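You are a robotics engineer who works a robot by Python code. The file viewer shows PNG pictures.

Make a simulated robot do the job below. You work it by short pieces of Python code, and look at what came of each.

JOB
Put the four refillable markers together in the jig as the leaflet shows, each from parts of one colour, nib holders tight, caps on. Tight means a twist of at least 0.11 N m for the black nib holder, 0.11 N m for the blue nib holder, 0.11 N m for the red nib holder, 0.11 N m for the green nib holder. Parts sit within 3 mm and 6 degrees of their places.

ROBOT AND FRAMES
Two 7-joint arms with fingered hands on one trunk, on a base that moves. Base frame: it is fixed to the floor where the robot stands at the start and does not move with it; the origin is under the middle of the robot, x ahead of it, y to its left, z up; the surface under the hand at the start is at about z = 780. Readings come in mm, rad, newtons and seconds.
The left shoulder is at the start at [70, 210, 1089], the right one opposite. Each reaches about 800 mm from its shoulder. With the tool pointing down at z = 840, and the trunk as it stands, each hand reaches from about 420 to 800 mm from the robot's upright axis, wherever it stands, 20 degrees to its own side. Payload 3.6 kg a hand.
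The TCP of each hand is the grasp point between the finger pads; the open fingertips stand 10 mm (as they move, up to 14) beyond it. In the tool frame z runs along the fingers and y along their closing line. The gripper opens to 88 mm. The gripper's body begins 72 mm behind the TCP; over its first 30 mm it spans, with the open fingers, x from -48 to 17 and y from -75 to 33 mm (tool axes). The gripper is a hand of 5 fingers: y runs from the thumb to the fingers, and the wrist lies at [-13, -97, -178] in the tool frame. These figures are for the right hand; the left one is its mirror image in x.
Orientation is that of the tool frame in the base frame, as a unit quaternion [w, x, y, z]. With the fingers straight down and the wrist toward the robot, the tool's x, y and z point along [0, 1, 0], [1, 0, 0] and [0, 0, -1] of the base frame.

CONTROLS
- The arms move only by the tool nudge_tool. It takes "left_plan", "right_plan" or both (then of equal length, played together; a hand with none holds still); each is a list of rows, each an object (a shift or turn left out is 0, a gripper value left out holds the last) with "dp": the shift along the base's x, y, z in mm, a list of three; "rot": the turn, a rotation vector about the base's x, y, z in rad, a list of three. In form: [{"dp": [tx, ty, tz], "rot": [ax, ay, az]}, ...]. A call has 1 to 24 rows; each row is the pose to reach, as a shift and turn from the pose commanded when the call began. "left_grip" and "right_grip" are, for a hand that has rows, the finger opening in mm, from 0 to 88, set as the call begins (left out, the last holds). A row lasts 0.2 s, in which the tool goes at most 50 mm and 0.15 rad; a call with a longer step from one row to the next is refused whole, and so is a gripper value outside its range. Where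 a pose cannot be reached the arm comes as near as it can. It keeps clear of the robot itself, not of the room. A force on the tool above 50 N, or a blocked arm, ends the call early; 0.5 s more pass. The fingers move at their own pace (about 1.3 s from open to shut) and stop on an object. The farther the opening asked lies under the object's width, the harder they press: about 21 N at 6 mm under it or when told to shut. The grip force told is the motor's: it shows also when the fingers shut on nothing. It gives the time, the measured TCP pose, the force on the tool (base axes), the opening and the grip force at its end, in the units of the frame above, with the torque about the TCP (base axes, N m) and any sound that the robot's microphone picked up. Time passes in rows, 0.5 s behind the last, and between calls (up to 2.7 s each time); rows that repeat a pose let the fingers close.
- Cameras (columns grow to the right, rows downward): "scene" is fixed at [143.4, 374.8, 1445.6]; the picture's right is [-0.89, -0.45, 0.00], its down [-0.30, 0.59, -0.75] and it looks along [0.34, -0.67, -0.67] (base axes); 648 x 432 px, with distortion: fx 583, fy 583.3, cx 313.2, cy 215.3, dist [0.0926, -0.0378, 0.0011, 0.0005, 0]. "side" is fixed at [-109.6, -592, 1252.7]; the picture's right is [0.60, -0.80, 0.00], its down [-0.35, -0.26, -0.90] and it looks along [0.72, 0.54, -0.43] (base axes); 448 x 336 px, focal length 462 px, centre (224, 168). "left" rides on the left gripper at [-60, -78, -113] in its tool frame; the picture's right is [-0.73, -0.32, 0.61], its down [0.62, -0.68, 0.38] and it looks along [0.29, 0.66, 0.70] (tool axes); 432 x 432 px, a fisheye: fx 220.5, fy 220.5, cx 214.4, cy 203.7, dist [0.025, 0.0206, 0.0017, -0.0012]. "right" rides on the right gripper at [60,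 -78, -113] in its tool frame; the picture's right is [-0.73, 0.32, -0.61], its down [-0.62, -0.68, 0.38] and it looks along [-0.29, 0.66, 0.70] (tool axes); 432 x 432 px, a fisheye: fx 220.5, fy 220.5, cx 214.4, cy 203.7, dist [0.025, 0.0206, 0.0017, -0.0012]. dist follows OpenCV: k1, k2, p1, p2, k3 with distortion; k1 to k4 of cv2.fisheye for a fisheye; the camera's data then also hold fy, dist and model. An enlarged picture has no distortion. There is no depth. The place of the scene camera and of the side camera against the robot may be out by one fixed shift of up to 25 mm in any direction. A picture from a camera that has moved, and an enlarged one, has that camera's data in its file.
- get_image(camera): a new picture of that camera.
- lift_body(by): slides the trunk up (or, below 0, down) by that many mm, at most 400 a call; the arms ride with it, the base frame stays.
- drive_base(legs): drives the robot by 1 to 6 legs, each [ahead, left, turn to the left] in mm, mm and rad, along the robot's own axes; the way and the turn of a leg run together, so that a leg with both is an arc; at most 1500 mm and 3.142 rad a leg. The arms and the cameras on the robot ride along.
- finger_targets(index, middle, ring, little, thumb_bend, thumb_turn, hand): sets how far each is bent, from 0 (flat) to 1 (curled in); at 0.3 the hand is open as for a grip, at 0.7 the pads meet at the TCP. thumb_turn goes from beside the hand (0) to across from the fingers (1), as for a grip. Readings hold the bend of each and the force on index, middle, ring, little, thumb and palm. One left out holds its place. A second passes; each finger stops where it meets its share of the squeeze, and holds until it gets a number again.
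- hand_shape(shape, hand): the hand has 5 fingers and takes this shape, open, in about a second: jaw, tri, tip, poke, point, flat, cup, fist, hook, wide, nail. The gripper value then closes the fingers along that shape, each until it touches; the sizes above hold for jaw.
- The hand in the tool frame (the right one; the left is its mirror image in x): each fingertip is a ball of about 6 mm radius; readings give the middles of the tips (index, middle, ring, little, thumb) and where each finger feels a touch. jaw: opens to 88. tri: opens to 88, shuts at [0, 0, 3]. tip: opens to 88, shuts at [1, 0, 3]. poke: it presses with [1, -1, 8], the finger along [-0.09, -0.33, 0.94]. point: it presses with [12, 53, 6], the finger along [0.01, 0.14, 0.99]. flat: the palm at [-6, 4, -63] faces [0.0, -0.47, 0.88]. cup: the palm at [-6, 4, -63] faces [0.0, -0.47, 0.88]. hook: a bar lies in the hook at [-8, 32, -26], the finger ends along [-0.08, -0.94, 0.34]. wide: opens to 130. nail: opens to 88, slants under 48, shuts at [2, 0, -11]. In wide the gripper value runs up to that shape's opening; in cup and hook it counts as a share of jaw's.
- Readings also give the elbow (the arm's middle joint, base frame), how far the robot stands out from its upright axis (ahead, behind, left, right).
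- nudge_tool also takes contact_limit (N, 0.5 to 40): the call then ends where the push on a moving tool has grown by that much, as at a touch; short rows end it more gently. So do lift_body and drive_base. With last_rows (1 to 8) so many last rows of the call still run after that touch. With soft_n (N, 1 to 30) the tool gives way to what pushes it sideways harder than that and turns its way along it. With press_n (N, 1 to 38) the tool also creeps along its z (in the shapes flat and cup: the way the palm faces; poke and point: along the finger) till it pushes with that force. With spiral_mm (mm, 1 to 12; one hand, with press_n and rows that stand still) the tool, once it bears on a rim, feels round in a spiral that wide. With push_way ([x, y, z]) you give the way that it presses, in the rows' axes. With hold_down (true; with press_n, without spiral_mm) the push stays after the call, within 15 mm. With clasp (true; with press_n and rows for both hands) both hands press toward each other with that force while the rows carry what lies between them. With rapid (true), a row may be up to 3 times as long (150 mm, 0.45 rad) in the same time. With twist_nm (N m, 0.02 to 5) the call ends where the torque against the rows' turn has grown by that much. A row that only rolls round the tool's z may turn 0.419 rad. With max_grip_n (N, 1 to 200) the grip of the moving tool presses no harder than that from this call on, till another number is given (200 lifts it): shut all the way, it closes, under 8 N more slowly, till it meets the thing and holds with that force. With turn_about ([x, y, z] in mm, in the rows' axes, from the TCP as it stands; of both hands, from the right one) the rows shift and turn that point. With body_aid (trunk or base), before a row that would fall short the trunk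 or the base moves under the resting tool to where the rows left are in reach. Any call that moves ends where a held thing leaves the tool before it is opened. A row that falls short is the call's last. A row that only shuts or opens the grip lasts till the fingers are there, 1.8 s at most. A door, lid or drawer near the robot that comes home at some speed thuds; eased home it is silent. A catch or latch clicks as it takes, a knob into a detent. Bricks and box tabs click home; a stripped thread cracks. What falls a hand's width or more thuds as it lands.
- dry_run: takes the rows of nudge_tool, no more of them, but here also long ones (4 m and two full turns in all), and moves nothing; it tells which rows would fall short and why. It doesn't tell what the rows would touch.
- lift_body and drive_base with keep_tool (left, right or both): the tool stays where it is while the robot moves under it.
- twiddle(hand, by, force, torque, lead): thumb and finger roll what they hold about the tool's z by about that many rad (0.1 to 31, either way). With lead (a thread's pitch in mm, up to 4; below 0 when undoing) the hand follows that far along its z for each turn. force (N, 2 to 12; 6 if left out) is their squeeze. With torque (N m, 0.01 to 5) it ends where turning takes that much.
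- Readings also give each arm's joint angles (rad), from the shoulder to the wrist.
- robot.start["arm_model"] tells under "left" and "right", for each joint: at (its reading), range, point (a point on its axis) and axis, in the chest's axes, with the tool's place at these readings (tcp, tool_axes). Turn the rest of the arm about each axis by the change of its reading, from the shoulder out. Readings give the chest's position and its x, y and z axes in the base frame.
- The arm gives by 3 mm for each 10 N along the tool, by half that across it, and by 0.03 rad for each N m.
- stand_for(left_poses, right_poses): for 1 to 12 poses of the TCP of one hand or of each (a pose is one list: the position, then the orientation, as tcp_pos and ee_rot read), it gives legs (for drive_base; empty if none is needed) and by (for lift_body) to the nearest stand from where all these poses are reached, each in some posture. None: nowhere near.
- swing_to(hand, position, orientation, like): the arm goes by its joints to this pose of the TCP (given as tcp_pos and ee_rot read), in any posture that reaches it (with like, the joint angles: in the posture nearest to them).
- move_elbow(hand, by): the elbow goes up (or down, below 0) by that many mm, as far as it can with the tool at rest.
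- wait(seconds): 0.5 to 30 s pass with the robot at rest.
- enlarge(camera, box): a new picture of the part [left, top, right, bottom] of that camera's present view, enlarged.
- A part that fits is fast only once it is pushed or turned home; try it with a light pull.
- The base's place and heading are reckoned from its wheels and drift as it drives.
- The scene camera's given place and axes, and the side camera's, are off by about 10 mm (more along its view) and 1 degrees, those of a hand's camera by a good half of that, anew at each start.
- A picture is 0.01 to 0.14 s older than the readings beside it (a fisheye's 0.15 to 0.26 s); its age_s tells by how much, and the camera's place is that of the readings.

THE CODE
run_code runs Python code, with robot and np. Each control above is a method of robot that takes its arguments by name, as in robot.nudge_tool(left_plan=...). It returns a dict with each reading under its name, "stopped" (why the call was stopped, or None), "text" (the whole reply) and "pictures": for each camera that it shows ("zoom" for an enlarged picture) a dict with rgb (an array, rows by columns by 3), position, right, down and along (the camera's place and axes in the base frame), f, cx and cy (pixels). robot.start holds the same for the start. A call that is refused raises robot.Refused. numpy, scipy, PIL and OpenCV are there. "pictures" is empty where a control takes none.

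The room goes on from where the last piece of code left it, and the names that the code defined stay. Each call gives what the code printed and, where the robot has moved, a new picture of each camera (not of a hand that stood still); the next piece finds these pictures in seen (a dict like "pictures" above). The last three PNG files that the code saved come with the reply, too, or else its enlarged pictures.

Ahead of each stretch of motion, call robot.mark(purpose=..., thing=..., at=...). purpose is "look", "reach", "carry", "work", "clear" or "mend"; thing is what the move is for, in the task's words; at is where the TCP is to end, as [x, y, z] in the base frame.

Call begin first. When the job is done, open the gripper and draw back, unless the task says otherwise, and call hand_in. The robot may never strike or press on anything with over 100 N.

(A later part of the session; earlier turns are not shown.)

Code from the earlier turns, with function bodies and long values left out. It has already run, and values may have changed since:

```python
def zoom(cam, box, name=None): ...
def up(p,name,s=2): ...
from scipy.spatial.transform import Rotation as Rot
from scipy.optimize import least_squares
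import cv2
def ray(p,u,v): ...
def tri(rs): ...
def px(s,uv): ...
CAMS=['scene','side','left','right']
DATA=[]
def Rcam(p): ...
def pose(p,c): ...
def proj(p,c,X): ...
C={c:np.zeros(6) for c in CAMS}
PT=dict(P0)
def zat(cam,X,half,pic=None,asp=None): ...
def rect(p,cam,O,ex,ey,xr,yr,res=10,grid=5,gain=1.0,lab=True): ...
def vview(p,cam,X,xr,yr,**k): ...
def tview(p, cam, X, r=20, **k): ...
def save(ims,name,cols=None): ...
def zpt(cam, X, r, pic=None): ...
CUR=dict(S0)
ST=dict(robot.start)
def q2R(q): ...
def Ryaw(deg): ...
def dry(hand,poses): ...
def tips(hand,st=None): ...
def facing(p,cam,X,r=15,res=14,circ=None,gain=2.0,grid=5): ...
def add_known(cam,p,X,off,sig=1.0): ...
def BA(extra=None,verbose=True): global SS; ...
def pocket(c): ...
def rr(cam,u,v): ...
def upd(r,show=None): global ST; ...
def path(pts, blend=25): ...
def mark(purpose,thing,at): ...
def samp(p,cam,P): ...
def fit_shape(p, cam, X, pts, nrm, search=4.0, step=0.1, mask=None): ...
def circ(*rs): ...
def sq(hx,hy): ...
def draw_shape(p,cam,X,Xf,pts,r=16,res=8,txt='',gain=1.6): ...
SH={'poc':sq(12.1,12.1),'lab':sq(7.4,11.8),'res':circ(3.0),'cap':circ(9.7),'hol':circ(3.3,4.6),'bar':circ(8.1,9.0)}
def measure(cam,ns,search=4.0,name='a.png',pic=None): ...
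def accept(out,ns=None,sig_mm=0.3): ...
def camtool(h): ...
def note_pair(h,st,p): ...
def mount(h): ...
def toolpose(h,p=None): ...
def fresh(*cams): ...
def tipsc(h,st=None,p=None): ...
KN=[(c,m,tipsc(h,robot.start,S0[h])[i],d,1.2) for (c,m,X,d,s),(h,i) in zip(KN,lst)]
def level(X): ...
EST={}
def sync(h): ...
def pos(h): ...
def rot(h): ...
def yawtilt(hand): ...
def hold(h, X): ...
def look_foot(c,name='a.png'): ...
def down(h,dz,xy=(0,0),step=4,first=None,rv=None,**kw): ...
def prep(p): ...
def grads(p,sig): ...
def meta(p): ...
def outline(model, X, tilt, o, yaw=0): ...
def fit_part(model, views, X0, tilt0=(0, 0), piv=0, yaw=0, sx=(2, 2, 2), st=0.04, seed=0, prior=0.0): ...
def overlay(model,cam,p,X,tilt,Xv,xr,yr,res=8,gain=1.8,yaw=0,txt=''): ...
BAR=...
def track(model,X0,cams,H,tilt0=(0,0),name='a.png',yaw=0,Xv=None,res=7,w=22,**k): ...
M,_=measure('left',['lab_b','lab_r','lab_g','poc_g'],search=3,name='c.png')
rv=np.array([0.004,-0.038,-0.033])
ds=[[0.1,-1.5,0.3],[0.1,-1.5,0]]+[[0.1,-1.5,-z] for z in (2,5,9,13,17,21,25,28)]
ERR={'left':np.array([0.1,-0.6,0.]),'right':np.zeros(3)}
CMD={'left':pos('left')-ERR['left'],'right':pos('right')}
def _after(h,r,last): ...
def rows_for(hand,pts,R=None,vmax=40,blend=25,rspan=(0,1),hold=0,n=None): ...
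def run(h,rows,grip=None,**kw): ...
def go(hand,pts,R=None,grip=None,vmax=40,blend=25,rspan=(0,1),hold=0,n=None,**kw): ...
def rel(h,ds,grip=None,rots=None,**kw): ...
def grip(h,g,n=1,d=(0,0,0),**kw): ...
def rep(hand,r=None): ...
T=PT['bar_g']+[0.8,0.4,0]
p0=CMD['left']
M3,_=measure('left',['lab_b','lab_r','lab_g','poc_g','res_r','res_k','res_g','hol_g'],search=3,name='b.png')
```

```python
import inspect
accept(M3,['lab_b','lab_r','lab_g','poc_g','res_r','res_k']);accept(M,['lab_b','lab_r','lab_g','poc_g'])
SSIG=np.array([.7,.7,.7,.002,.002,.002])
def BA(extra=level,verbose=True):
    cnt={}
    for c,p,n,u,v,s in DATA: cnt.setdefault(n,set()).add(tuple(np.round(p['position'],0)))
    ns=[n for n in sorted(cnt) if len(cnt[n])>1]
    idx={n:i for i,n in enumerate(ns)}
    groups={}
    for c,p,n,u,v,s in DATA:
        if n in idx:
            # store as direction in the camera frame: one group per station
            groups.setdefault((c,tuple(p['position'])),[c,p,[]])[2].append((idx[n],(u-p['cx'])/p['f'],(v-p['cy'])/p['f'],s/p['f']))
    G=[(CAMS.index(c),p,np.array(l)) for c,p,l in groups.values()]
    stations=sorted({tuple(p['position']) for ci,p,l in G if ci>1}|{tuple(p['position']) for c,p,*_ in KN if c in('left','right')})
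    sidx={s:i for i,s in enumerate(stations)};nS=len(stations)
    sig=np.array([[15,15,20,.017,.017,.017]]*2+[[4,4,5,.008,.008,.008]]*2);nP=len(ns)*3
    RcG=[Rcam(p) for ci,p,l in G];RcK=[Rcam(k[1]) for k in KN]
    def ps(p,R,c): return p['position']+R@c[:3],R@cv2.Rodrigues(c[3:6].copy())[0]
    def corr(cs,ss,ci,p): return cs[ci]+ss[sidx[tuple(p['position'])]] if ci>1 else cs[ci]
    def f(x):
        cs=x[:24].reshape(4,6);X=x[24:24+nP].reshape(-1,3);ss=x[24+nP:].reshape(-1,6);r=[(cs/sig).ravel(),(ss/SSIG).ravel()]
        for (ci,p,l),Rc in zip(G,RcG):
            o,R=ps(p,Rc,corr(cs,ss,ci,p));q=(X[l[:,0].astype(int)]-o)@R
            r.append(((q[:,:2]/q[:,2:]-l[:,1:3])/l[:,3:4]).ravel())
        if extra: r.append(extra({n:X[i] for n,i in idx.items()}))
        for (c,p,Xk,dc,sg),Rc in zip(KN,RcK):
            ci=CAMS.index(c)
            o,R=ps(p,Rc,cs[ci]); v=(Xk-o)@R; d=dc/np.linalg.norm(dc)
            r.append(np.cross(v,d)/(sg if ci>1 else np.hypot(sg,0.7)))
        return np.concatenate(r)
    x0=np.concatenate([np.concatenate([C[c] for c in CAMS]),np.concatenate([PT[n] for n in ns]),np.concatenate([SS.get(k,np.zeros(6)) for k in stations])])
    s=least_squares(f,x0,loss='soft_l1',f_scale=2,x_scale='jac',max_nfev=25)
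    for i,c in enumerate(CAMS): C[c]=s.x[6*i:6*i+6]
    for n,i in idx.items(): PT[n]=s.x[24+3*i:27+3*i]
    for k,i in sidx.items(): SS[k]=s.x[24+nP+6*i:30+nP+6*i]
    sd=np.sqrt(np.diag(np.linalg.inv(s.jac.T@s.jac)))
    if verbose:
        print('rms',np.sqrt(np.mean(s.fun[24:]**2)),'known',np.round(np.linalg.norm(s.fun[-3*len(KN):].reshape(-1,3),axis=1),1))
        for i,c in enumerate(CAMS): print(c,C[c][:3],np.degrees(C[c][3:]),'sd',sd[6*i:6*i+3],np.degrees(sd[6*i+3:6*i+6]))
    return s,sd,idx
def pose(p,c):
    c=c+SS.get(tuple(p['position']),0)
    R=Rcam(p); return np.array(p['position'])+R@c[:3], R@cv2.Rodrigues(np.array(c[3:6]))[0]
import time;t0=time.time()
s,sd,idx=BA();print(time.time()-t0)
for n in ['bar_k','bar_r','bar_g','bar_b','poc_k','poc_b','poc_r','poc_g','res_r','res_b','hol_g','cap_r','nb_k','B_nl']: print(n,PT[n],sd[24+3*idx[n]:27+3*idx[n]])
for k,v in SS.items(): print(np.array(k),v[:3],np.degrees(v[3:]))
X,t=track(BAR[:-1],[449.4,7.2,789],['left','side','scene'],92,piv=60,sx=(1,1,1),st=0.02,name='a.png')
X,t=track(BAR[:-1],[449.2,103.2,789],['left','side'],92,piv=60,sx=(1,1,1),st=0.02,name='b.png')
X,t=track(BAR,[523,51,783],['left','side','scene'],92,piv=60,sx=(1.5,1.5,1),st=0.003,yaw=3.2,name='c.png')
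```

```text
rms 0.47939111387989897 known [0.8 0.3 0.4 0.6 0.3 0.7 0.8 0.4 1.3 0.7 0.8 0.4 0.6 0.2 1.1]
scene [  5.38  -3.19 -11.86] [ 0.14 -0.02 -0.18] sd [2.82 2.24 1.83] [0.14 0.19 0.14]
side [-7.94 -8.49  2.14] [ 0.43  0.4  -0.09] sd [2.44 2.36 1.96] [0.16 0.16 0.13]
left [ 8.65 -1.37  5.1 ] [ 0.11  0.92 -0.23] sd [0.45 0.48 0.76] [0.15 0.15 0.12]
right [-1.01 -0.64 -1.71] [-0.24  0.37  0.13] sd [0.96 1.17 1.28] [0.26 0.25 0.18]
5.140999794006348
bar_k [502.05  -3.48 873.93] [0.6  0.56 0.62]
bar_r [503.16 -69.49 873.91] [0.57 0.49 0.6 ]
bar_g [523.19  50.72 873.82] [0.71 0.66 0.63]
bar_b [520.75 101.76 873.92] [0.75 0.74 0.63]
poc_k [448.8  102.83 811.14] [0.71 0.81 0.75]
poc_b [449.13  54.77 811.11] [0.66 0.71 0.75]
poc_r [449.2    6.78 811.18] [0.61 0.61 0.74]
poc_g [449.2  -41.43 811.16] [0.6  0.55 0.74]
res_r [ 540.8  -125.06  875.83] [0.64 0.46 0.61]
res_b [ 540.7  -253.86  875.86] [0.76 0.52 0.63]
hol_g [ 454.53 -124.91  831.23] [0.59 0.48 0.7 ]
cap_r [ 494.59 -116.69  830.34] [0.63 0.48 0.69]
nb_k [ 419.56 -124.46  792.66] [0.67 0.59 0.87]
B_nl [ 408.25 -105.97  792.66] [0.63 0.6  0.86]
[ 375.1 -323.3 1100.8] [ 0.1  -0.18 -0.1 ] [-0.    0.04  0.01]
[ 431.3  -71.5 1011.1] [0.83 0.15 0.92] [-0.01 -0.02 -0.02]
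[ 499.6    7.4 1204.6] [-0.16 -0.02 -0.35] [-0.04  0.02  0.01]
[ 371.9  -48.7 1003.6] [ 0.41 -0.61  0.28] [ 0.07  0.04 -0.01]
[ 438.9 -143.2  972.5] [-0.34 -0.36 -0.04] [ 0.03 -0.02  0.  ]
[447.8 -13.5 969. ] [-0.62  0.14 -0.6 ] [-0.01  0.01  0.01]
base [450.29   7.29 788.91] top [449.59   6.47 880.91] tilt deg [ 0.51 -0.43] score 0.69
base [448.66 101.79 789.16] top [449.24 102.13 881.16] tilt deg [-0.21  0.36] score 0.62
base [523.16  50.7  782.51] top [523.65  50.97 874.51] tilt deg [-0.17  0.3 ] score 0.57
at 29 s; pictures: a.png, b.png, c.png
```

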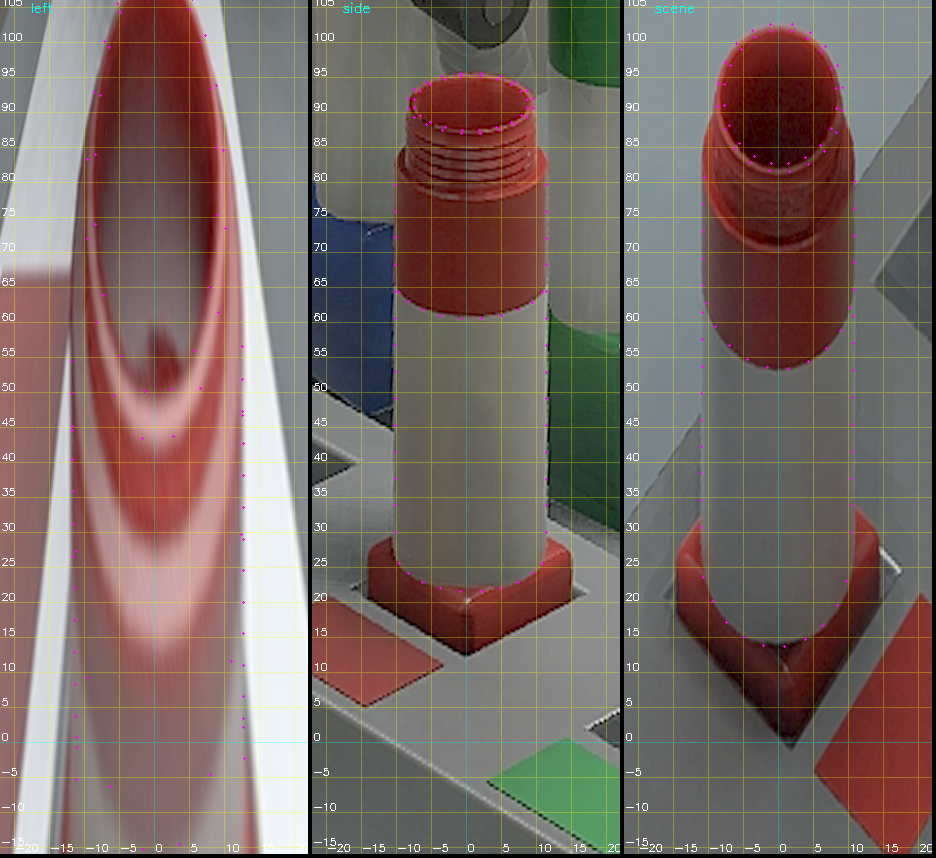

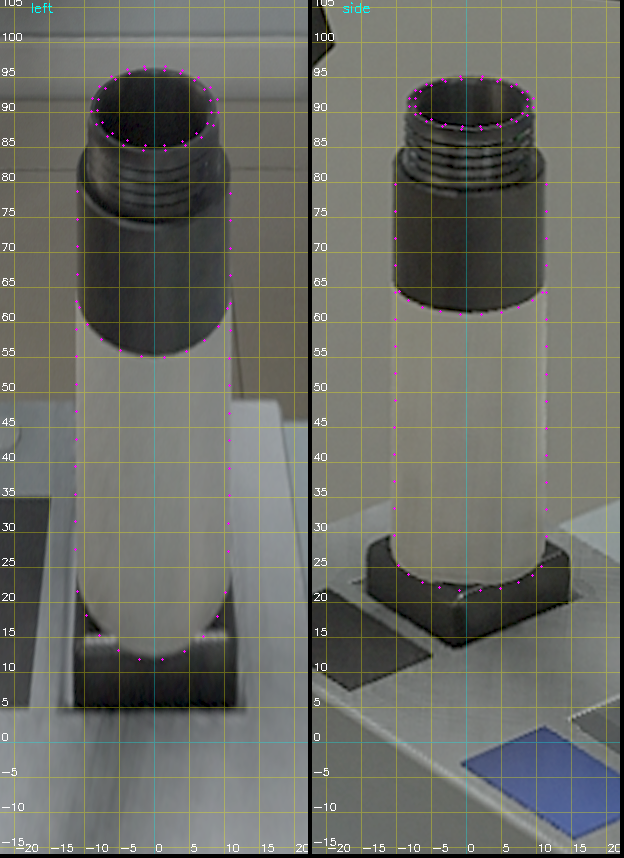

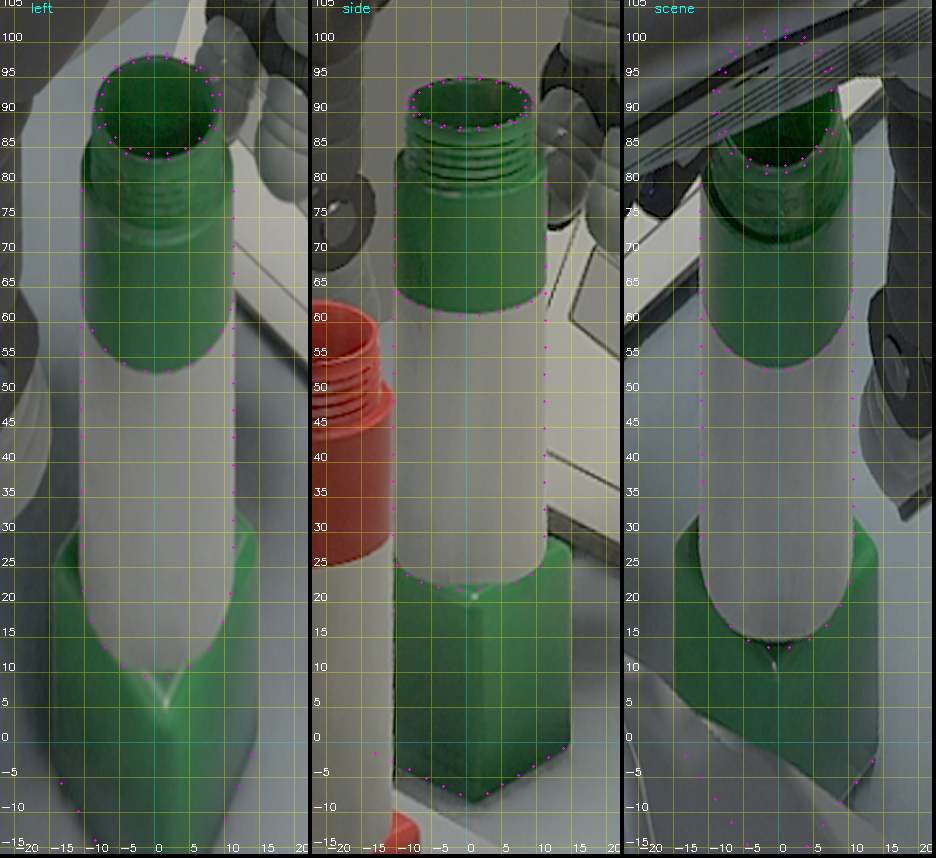

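```python
def toolpose(h,p=None):
    p=p or CUR[h];t,Rc=mount(h);ss=SS.get(tuple(p['position']),np.zeros(6));Rr=Rot.from_matrix(Rcam(p))
    R=Rr*Rot.from_rotvec(ss[3:])*Rc.inv()
    return np.array(p['position'])+Rr.apply(ss[:3])-R.apply(t),R
def visible(cam,X,m=14):
    p=CUR[cam];o,R=pose(p,C[cam]);q=(X-o)@R;h,w=p['rgb'].shape[:2];u,v=proj(p,C[cam],X)[0]
    return q[2]>0.35*np.linalg.norm(q) and m<u<w-m and m<v<h-m
def register(cam,ns,name=None,keep=True,smin=0.17):
    key=tuple(CUR[cam]['position'])
    ns=[n for n in ns if visible(cam,PT[n])]
    M,_=measure(cam,ns,search=3,name=name)
    good={n:m for n,m in M.items() if fit_shape(m[-1],cam,m[5],*SH[n[:3]],search=0.2)[1]>smin}
    if len(good)<2: print('too few marks',list(good));return
    sc={n:np.linalg.norm(proj(m[1],C[cam],PT[n]+[0.2,0.2,0])-proj(m[1],C[cam],PT[n])) for n,m in good.items()}
    def f(x):
        SS[key]=x
        return np.r_[x/SSIG,np.concatenate([(proj(m[1],C[cam],PT[n])[0]-m[3:5])/sc[n] for n,m in good.items()])]
    s=least_squares(f,np.zeros(6),loss='soft_l1',x_scale=SSIG);SS[key]=s.x
    res=np.linalg.norm(s.fun[6:].reshape(-1,2),axis=1)*0.28
    print('reg',cam,s.x[:3],np.degrees(s.x[3:]),dict(zip(good,np.round(res,1).tolist())))
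    if keep: accept(good,[n for n,r_ in zip(good,res) if r_<0.7])
    EST[cam]=toolpose(cam)
EST['left']=toolpose('left');print(pos('left'))
d=np.array([523.4,50.85,0])+rot('left').apply([0,0.7,0])-pos('left');d[2]=1.0;print(d)
grip('left',0,d=d,max_grip_n=10)
Rt=Ryaw(yawtilt('left')[0]-3.2+0.1)
foot=hold('left',[523.4,50.85,782.3])
T=PT['poc_g']+[0,0,6]-Rt.apply(foot)
mark('carry','green barrel',T-[0,0,28])
p0=CMD['left']
go('left',[[p0[0],p0[1],903],[500,T[1]+4,903],[T[0],T[1],900],T],Rt,blend=[20,35,8],rspan=(0.15,0.85),hold=1)
fresh()
register('left',['lab_r','lab_g','lab_b','res_r','res_k','res_g','hol_g','hol_r'],'c.png')
F=pos('left')+rot('left').apply(foot);print(F)
X,t=track(BAR,F,['left','side','scene'],92,piv=72,sx=(1.2,1.2,1),st=0.035)
p=zpt('left',PT['poc_g']+[0,0,5],30);save([tview(p,'left',[*PT['poc_g'][:2],X[2]],18,res=14,gain=2),tview(p,'left',PT['poc_g'],18,res=14,gain=2)],'b.png')
```

```text
[522.78  51.32 855.92]
[ 1.32 -0.44  1.  ]
[30.1] left pos [524.52  49.69 857.36] ypr [ 2.94 -0.03  0.3 ] F [0.4, -0.2, 0.3] T [0.02, 0.02, 0.0] gap 18.6 grip 0.1 ff [0.2, 0.1, 0.1, 0.1, 0.3, 0.0] |  
    err [-0.68 -1.16 -0.1 ]
    tips [[-8.5, 14.0, 4.7], [6.5, 15.6, 4.7], [20.3, -6.1, -47.1], [31.0, -6.9, -53.2], [0.0, -17.4, 2.7]]
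[32.2] left pos [451.96 -40.31 892.83] ypr [-0.04  0.02 -0.07] F [-0.2, 0.1, -0.6] T [-0.02, -0.01, 0.0] gap 11.8 grip 10.1 ff [6.1, 4.7, 0.0, 0.0, 9.8, 0.1] |  
    err [1.64 1.95 0.6 ]
reg left [-1.37 -1.69 -0.61] [ 0.06 -0.05  0.03] {'lab_r': 0.0, 'lab_g': 0.1, 'lab_b': 0.1, 'hol_g': 0.0, 'hol_r': 0.2}
[452.25 -39.75 819.8 ]
base [450.71 -35.76 819.27] top [452.27 -39.4  911.19] tilt deg [2.27 0.97] score 0.31
at 32 s; pictures: scene, left, side, c.png, a.png, b.png
```

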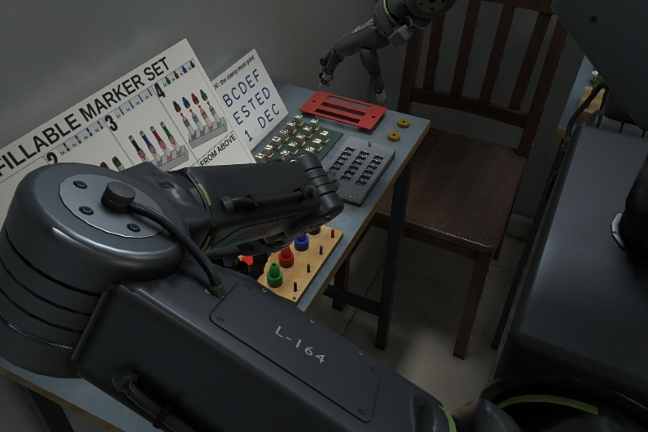

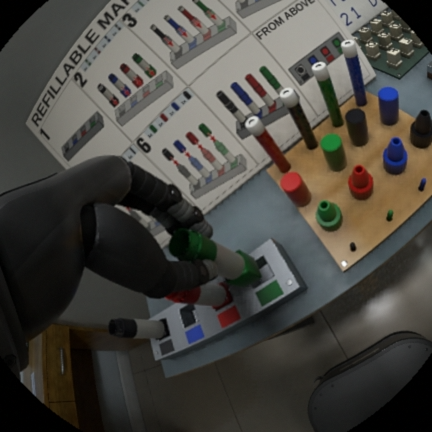

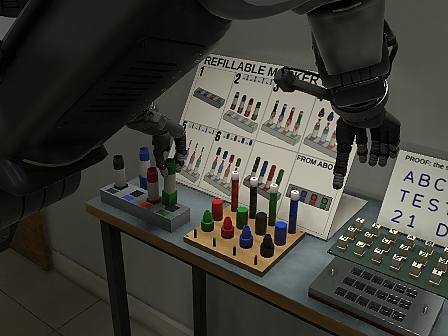

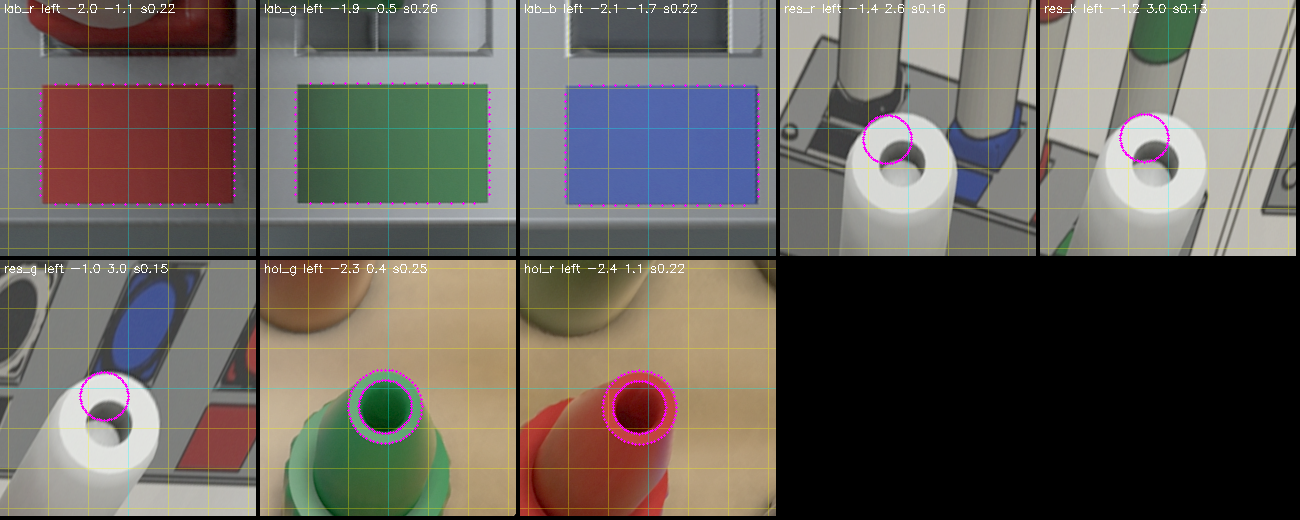

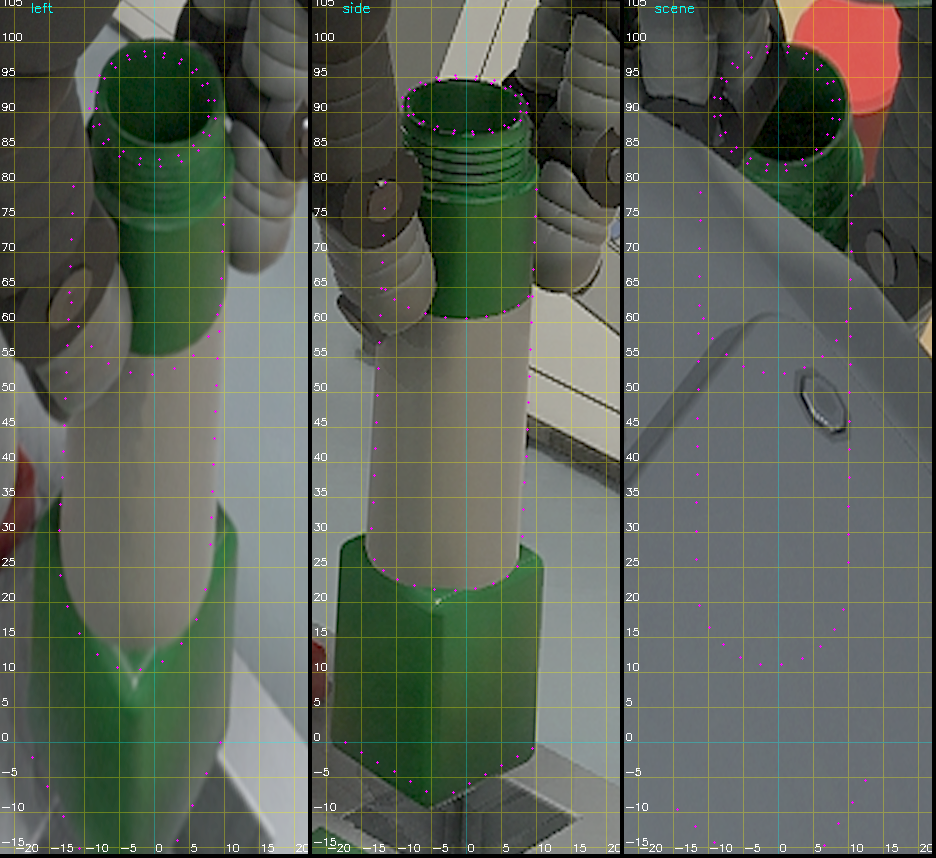

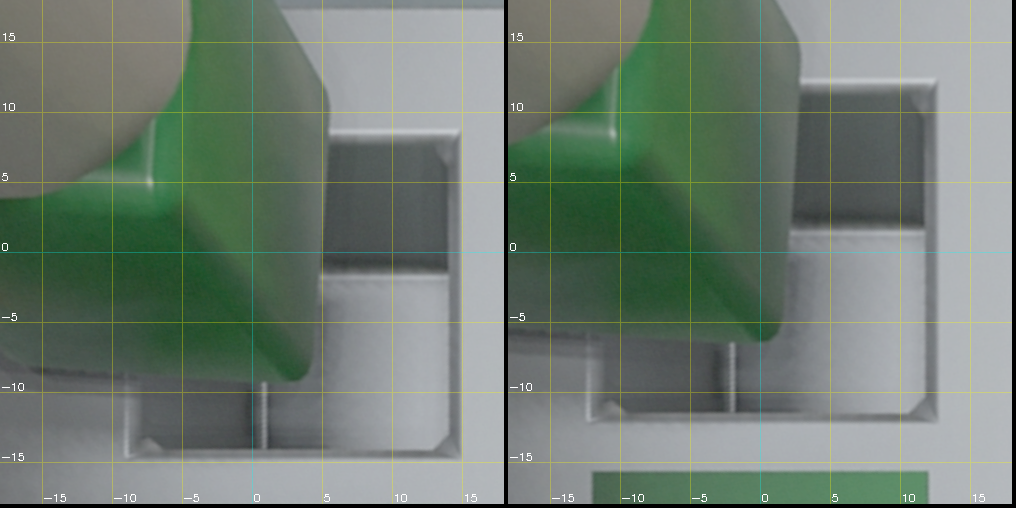

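```python
register('left',['lab_r','lab_g','lab_b','res_r','res_k','res_g','res_b','hol_g','hol_r','hol_b'],keep=False)
print(pos('left'),ST['left_tcp_pos'],CMD['left'])
for sd_ in (0,1):
    X,t=track(BAR,[452,-35,819],['left','side'],92,tilt0=(0.04,0.02),piv=72,sx=(1.5,1.5,1),st=0.02,yaw=-3,seed=sd_)
```

```text
reg left [-1.45 -1.7  -0.92] [ 0.09 -0.06  0.  ] {'lab_r': 0.1, 'lab_g': 0.0, 'lab_b': 0.0, 'res_r': 0.1, 'res_k': 0.1, 'res_g': 0.1, 'res_b': 0.0, 'hol_g': 0.1, 'hol_r': 0.0, 'hol_b': 0.2}
[453.22 -40.61 895.15] [452.5, -40.2, 892.0] [450.81 -41.67 892.41]
base [450.21 -34.7  817.48] top [455.81 -36.93 909.28] tilt deg [1.39 3.49] score 0.44
base [450.14 -34.68 817.49] top [455.89 -36.99 909.28] tilt deg [1.44 3.58] score 0.44
at 32 s; pictures: a.png
```

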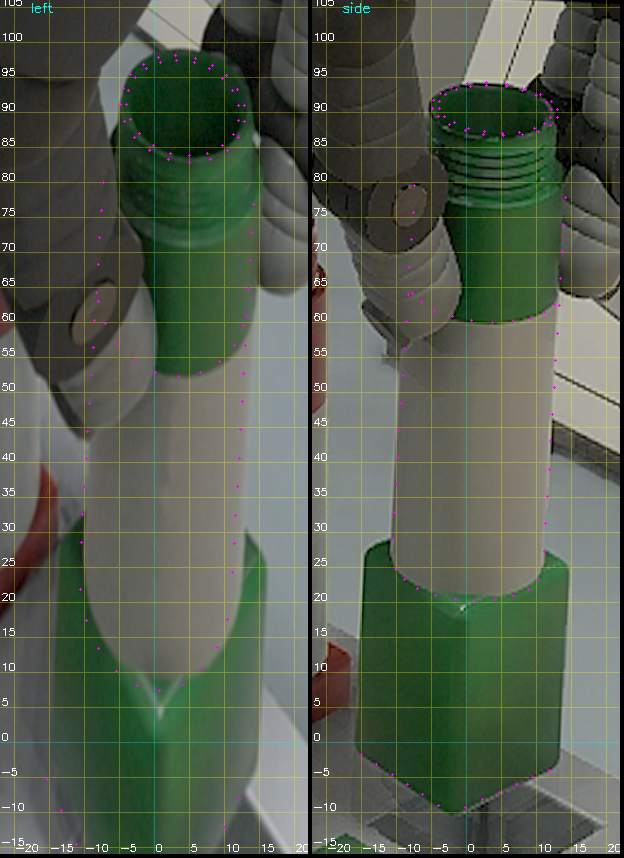

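```python
def settle(h,s=0.5):
    r=upd(robot.wait(seconds=s));fresh();EST[h]=toolpose(h);return r
r=settle('left');rep('left',r);print(ST['left_tcp_pos'],CUR['left']['age_s'],CUR['side']['age_s'])
register('left',['lab_r','lab_g','lab_b','res_r','res_k','res_g','res_b','hol_g','hol_r','hol_b'],keep=True)
print(pos('left'),CMD['left'])
X,t=track(BAR,[451,-35,818],['left','side'],92,tilt0=(0.03,0.04),piv=72,sx=(1.5,1.5,1),st=0.02,yaw=-3)
p=zpt('left',PT['poc_g']+[0,0,5],30);save([tview(p,'left',[*PT['poc_g'][:2],X[2]],18,res=14,gain=2),tview(p,'left',PT['poc_g'],18,res=14,gain=2)],'b.png')
```

```text
[32.7] left pos [451.81 -40.24 892.63] ypr [-0.09  0.09 -0.05] F [-0.2, 0.1, 0.2] T [-0.02, 0.01, -0.03] gap 11.8 grip 9.8 ff [6.1, 4.6, 0.0, 0.0, 9.8, 0.1] |  
[452.3, -40.1, 891.9] 0.177 0.048
reg left [ 0.54 -0.01 -0.42] [0.01 0.03 0.03] {'lab_r': 0.0, 'lab_g': 0.1, 'lab_b': 0.0, 'res_r': 0.1, 'res_k': 0.1, 'res_g': 0.0, 'res_b': 0.0, 'hol_g': 0.1, 'hol_r': 0.1, 'hol_b': 0.2}
[451.36 -40.82 892.56] [450.81 -41.67 892.41]
base [447.73 -36.89 819.49] top [450.91 -40.45 911.37] tilt deg [2.22 1.98] score 0.54
at 33 s; pictures: scene, side, a.png, b.png
```

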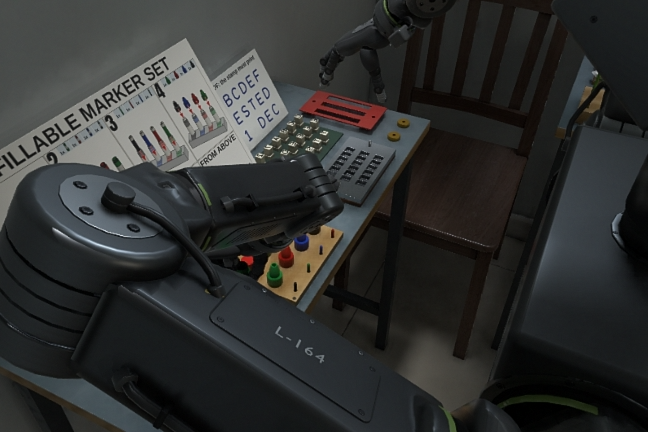

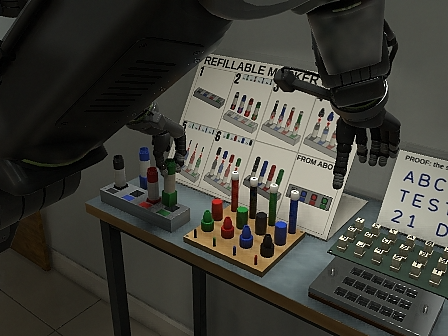

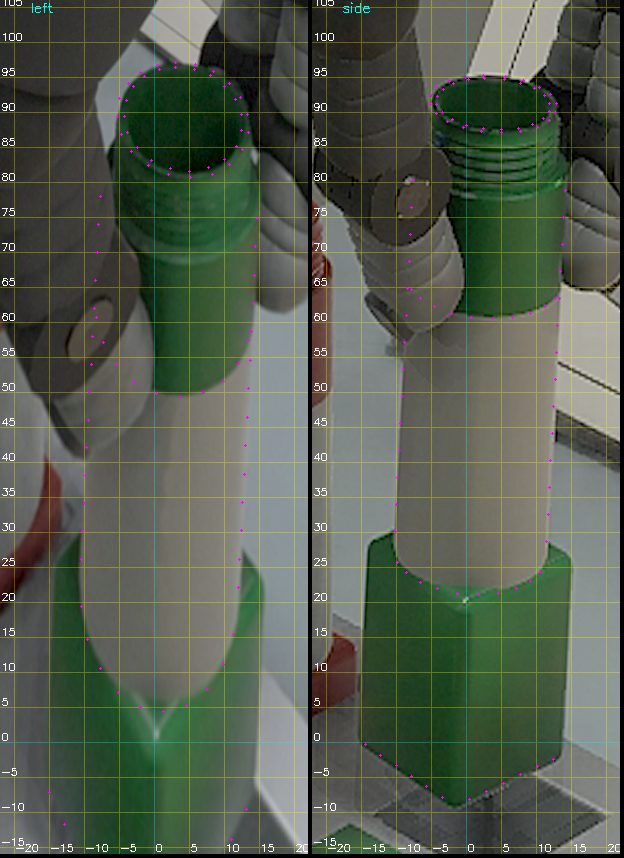

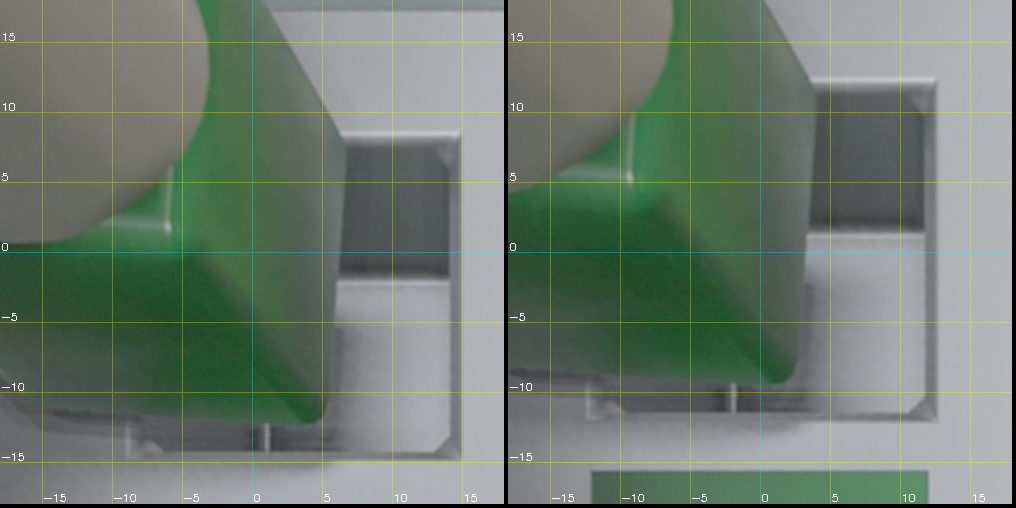

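```python
def align(h,X,t,target,dyaw=0.0,t_goal=(0,0)):
    Q=Rot.from_euler('z',dyaw,degrees=True)*Rot.from_rotvec([*t_goal,0])*Rot.from_rotvec([*t,0]).inv()
    Xn=pos(h)+Q.apply(np.array(X)-pos(h))
    return Q.as_rotvec(),np.array(target)-Xn
def insert(h,X,t,target,depth,dyaw=0.0,limit=4,step=4,over=5,**kw):
    rv,d=align(h,X,t,target,dyaw);print('rv',np.degrees(rv),'d',d)
    gap=-d[2]
    zs=[-gap*0.3,-gap*0.55,-gap*0.75]+list(-gap-np.arange(0,depth+over,step))
    w=[0.55]+[1]*(len(zs)-1)
    return rel(h,[[d[0]*k,d[1]*k,z] for z,k in zip(zs,w)],rots=[rv*k for k in w],contact_limit=limit,**kw),d
mark('carry','green barrel',[449.2,-41.4,862])
z0=pos('left')[2]-X[2]
insert('left',X,t,PT['poc_g'],23,dyaw=3.5,over=8)
print('base z',pos('left')[2]-z0)
```

```text
rv [-2.16 -2.05  3.5 ] d [-1.   -1.64 -8.15]
[35.6] left pos [448.82 -42.52 861.41] ypr [ 3.26 -2.05 -2.26] F [0.1, -0.2, 0.8] T [0.0, 0.0, 0.02] gap 12.1 grip 9.9 ff [6.4, 6.0, 0.0, 0.1, 10.6, 0.0] | stopped in row 11 (left hand): the force on the tool changed by as much as was asked 
    err [-0.99  0.79  0.  ]
base z 788.347337834582
at 36 s; pictures: scene, left, side
```

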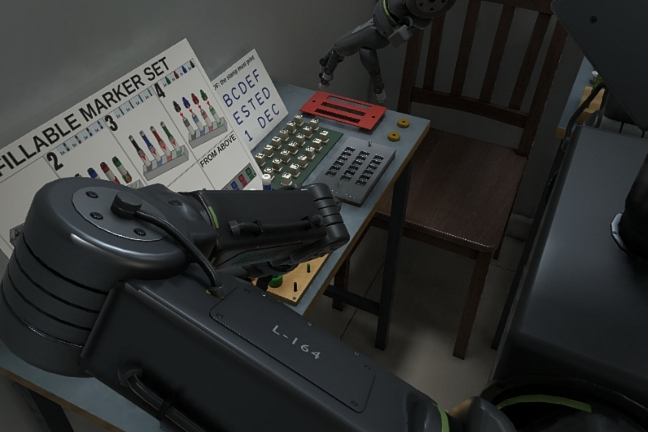

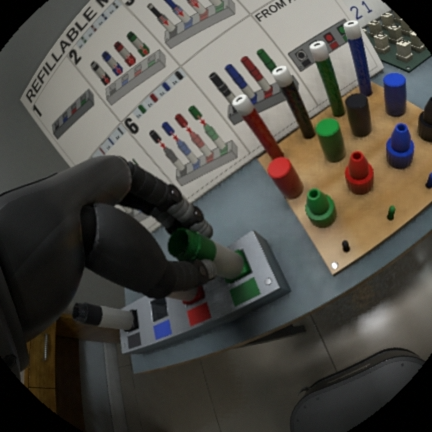

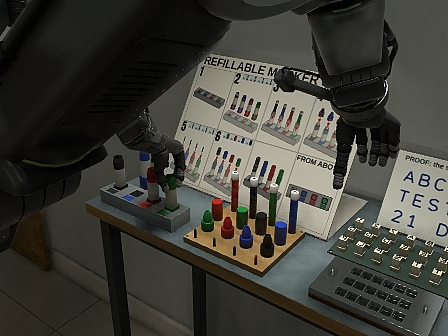

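```python
mark('clear','green barrel',pos('left')+[0,0,40])
grip('left',40)
T=PT['bar_b']+[0.8,0.2,0];T[2]=857
mark('reach','blue barrel',T)
p0=CMD['left']
go('left',[[p0[0],p0[1],914],[T[0],T[1],914],T],Ryaw(-8.3),blend=[20,25],rspan=(0.15,0.8))
settle('left')
register('left',['lab_k','lab_b','lab_r','lab_g','poc_b'])
print(pos('left'),CMD['left'])
X,t=track(BAR,[T[0],T[1],782.4],['left','side'],92,piv=60,sx=(1.5,1.5,0.4),st=0.002,yaw=-8.3,name='c.png',prior=0.003)
Xb=X.copy()
d=X+rot('left').apply([0,0.7,0])-pos('left');d[2]=0;print(d)
if np.linalg.norm(d)<3:
    grip('left',0,n=4,d=d,max_grip_n=10) if np.linalg.norm(d)>0.8 else grip('left',0,max_grip_n=10)
```

```text
[37.0] left pos [449.12 -42.47 860.98] ypr [ 3.24 -2.03 -2.28] F [0.9, 0.8, -0.5] T [-0.01, -0.03, -0.02] gap 38.8 grip 0.1 ff [0.0, 0.1, 0.1, 0.0, 0.0, 0.1] |  
    err [-0.4   0.61 -0.43]
    tips [[-7.1, 26.2, 3.9], [8.1, 25.7, 3.4], [20.7, -5.7, -47.4], [30.2, -6.2, -53.6], [0.2, -27.4, 3.4]]
[39.6] left pos [521.43 102.18 858.91] ypr [-8.12 -0.12  0.2 ] F [0.1, 0.1, -1.4] T [0.0, -0.02, 0.05] gap 39.3 grip 0.0 ff [0.1, 0.0, 0.1, 0.1, 0.0, 0.0] |  
    err [-0.12  0.22  1.91]
reg left [ 0.13 -0.59  0.45] [ 0.04 -0.01 -0.02] {'lab_k': 0.1, 'lab_b': 0.2, 'poc_b': 0.1}
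[522.14 101.55 858.67] [521.51 102.03 857.57]
base [520.62 101.94 782.65] top [520.64 101.96 874.65] tilt deg [-0.01  0.02] score 0.57
[-0.83  0.28  0.  ]
[42.4] left pos [521.63 102.51 859.63] ypr [-8.08 -0.22  0.05] F [0.0, 0.0, -0.2] T [0.0, -0.03, 0.01] gap 13.7 grip 8.8 ff [4.9, 3.3, 0.0, 0.0, 7.5, 0.0] |  
    err [0.95 0.2  2.05]
    tips [[-7.5, 11.5, 4.5], [7.3, 10.9, 2.5], [21.6, -6.3, -52.1], [30.5, -7.5, -56.2], [-0.7, -17.0, 1.9]]
at 42 s; pictures: scene, left, side, c.png
```

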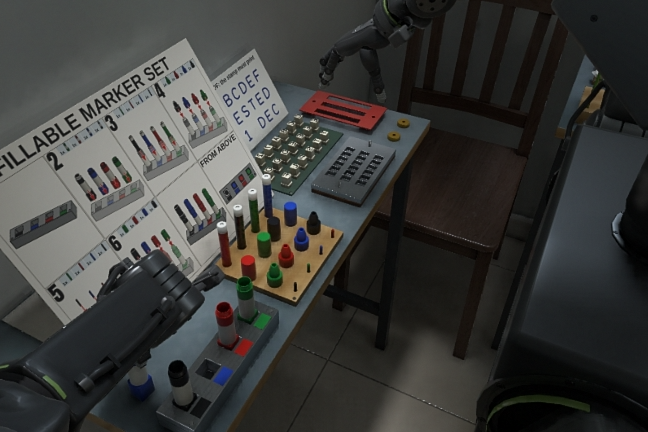

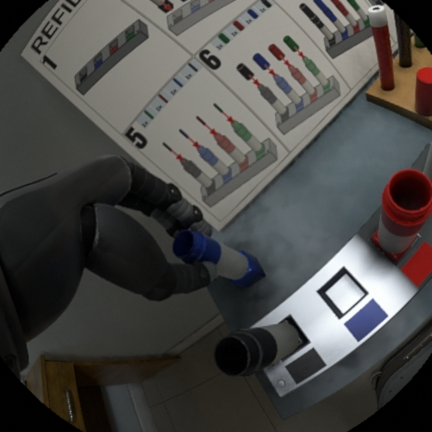

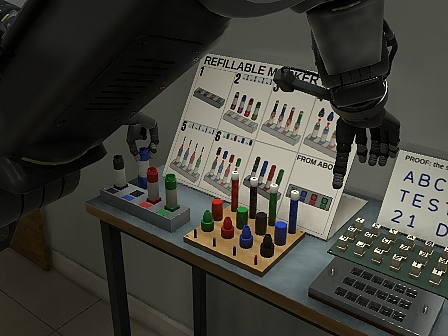

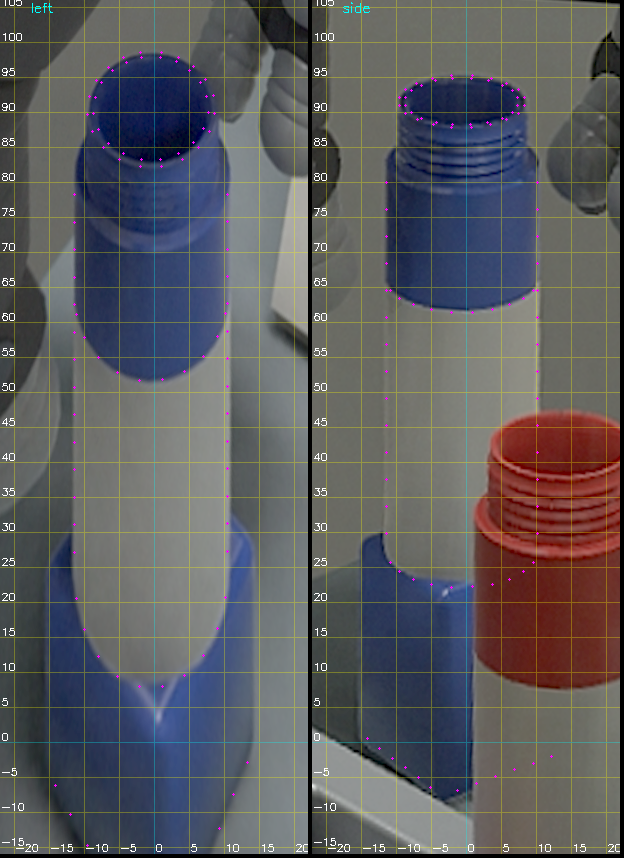

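```python
Rt=Ryaw(yawtilt('left')[0]+8.3+0.1)
foot=hold('left',Xb)
T=PT['poc_b']+[0,0,7]-Rt.apply(foot)
mark('carry','blue barrel',T-[0,0,30])
p0=CMD['left']
go('left',[[p0[0],p0[1],904],[503,T[1]+2,904],[T[0],T[1],902],T],Rt,blend=[20,30,8],rspan=(0.15,0.85))
settle('left')
register('left',['lab_k','lab_r','lab_g','lab_b','res_r','res_k','res_g','hol_g','hol_r'])
F=pos('left')+rot('left').apply(foot);print(F)
X,t=track(BAR,F,['left','side'],92,piv=74,sx=(1.2,1.2,1),st=0.035)
X,t=track(BAR,X,['left','side'],92,tilt0=t,piv=74,sx=(1,1,1),st=0.015)
p=zpt('left',PT['poc_b']+[0,0,5],30);save([tview(p,'left',[*PT['poc_b'][:2],X[2]],18,res=14,gain=2),tview(p,'left',PT['poc_b'],18,res=14,gain=2)],'b.png')
```

```text
[44.4] left pos [450.37  55.04 896.79] ypr [ 0.13  0.11 -0.09] F [0.4, 0.1, -0.4] T [0.01, 0.01, 0.01] gap 13.5 grip 10.4 ff [7.2, 3.8, 0.1, 0.1, 10.1, 0.0] |  
    err [ 0.03 -0.57  1.7 ]
reg left [ 0.27 -0.26  0.48] [ 0.01  0.01 -0.01] {'lab_k': 0.0, 'lab_r': 0.0, 'lab_g': 0.0, 'lab_b': 0.1, 'res_r': 0.1, 'res_k': 0.0, 'res_g': 0.0, 'hol_g': 0.1}
[449.47  53.95 819.36]
base [446.89  56.69 821.62] top [449.21  54.05 913.55] tilt deg [1.64 1.44] score 0.53
base [446.97  56.62 821.64] top [449.13  54.1  913.58] tilt deg [1.57 1.35] score 0.54
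at 45 s; pictures: scene, left, side, a.png, b.png
```

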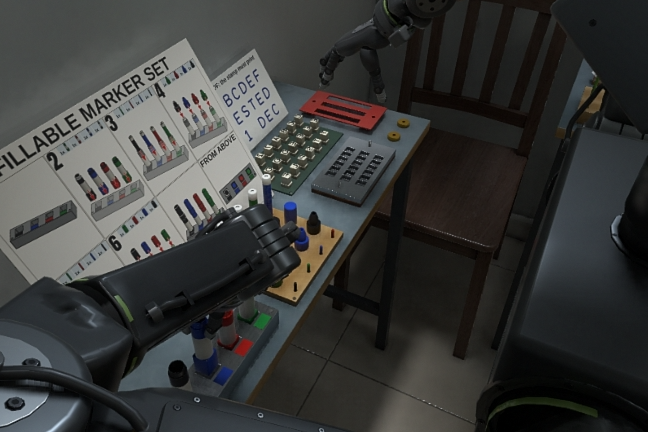

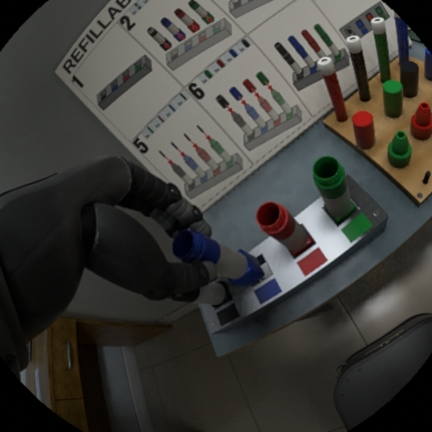

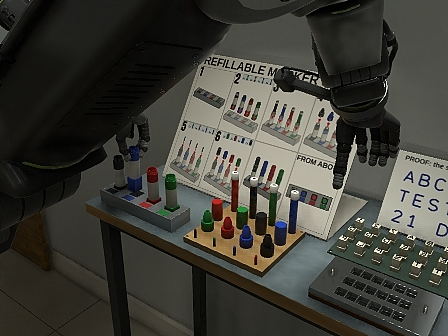

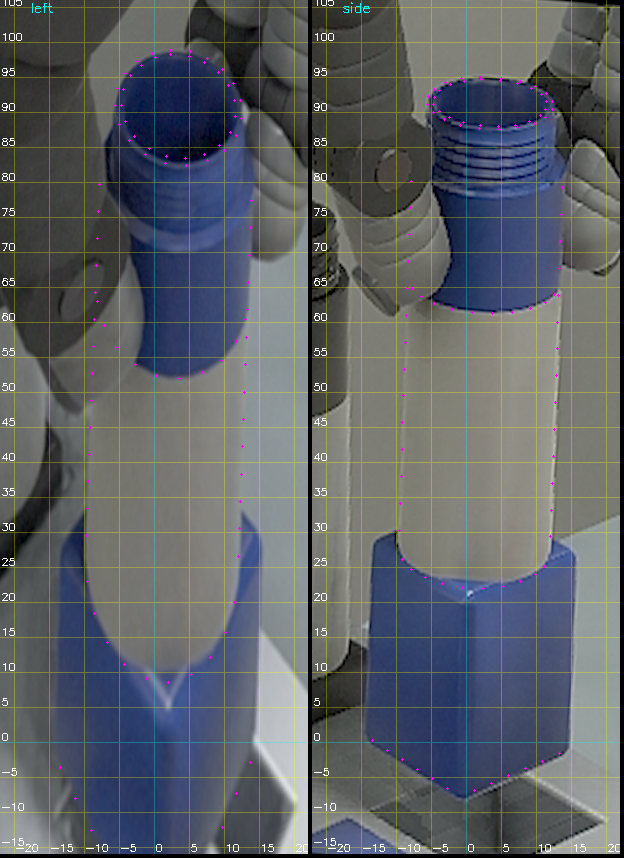

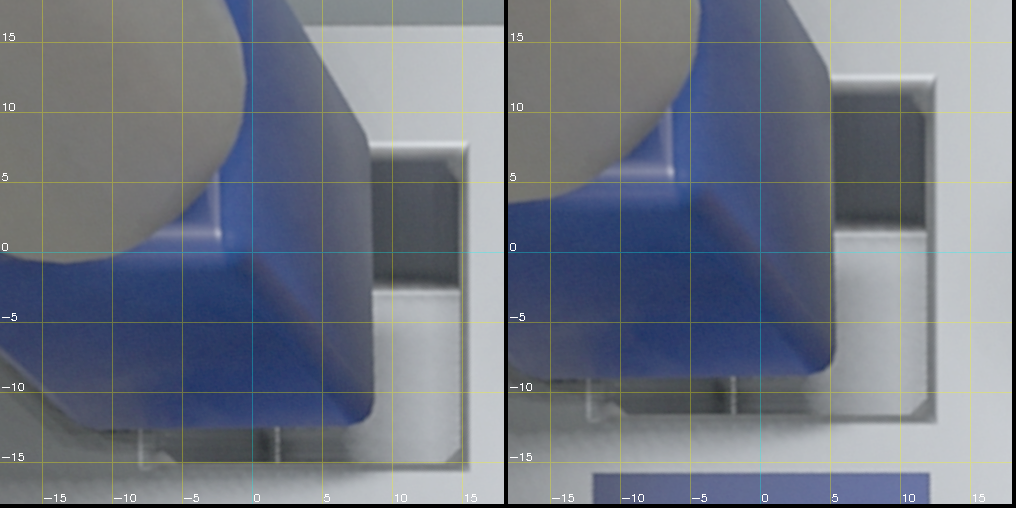

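```python
z0=pos('left')[2]-X[2]
insert('left',X,t,PT['poc_b'],23,dyaw=-1.0,over=8)
print('base z',pos('left')[2]-z0)
def dry(hand,poses):
    rows=[{'dp':list(map(float,np.array(p)-CMD[hand])),'rot':list(map(float,(r*rot(hand).inv()).as_rotvec()))} for p,r in poses]
    return robot.dry_run(**{hand+'_plan':rows})['text'].split('\n')[0]
print(dry('left',[([449,55,915],Ryaw(0)),([490,170,925],Ryaw(-35)),([530,250,890],Ryaw(-72))]))
o,d=rr('left',120,345);print('cabinet corner ray',o,d,[o+d*(z-o[2])/d[2] for z in (0,400,750)])
```

```text
rv [-1.58 -1.33 -1.  ] d [  0.42   0.17 -10.43]
[47.7] left pos [451.72  56.62 863.66] ypr [-0.56 -1.32 -1.49] F [0.3, -0.5, 1.8] T [-0.02, -0.01, -0.01] gap 13.4 grip 10.2 ff [7.3, 3.4, 0.1, 0.0, 9.9, 0.0] | stopped in row 11 (left hand): the force on the tool changed by as much as was asked 
    err [0.96 1.02 0.  ]
base z 788.9709694054746
every row is in reach
cabinet corner ray [ 500.92    1.75 1196.67] [ 0.21  0.84 -0.51] [array([1002.64, 1973.28,    0.  ]), array([ 834.93, 1314.28,  400.  ]), array([688.19, 737.64, 750.  ])]
at 48 s; pictures: scene, left, side
```

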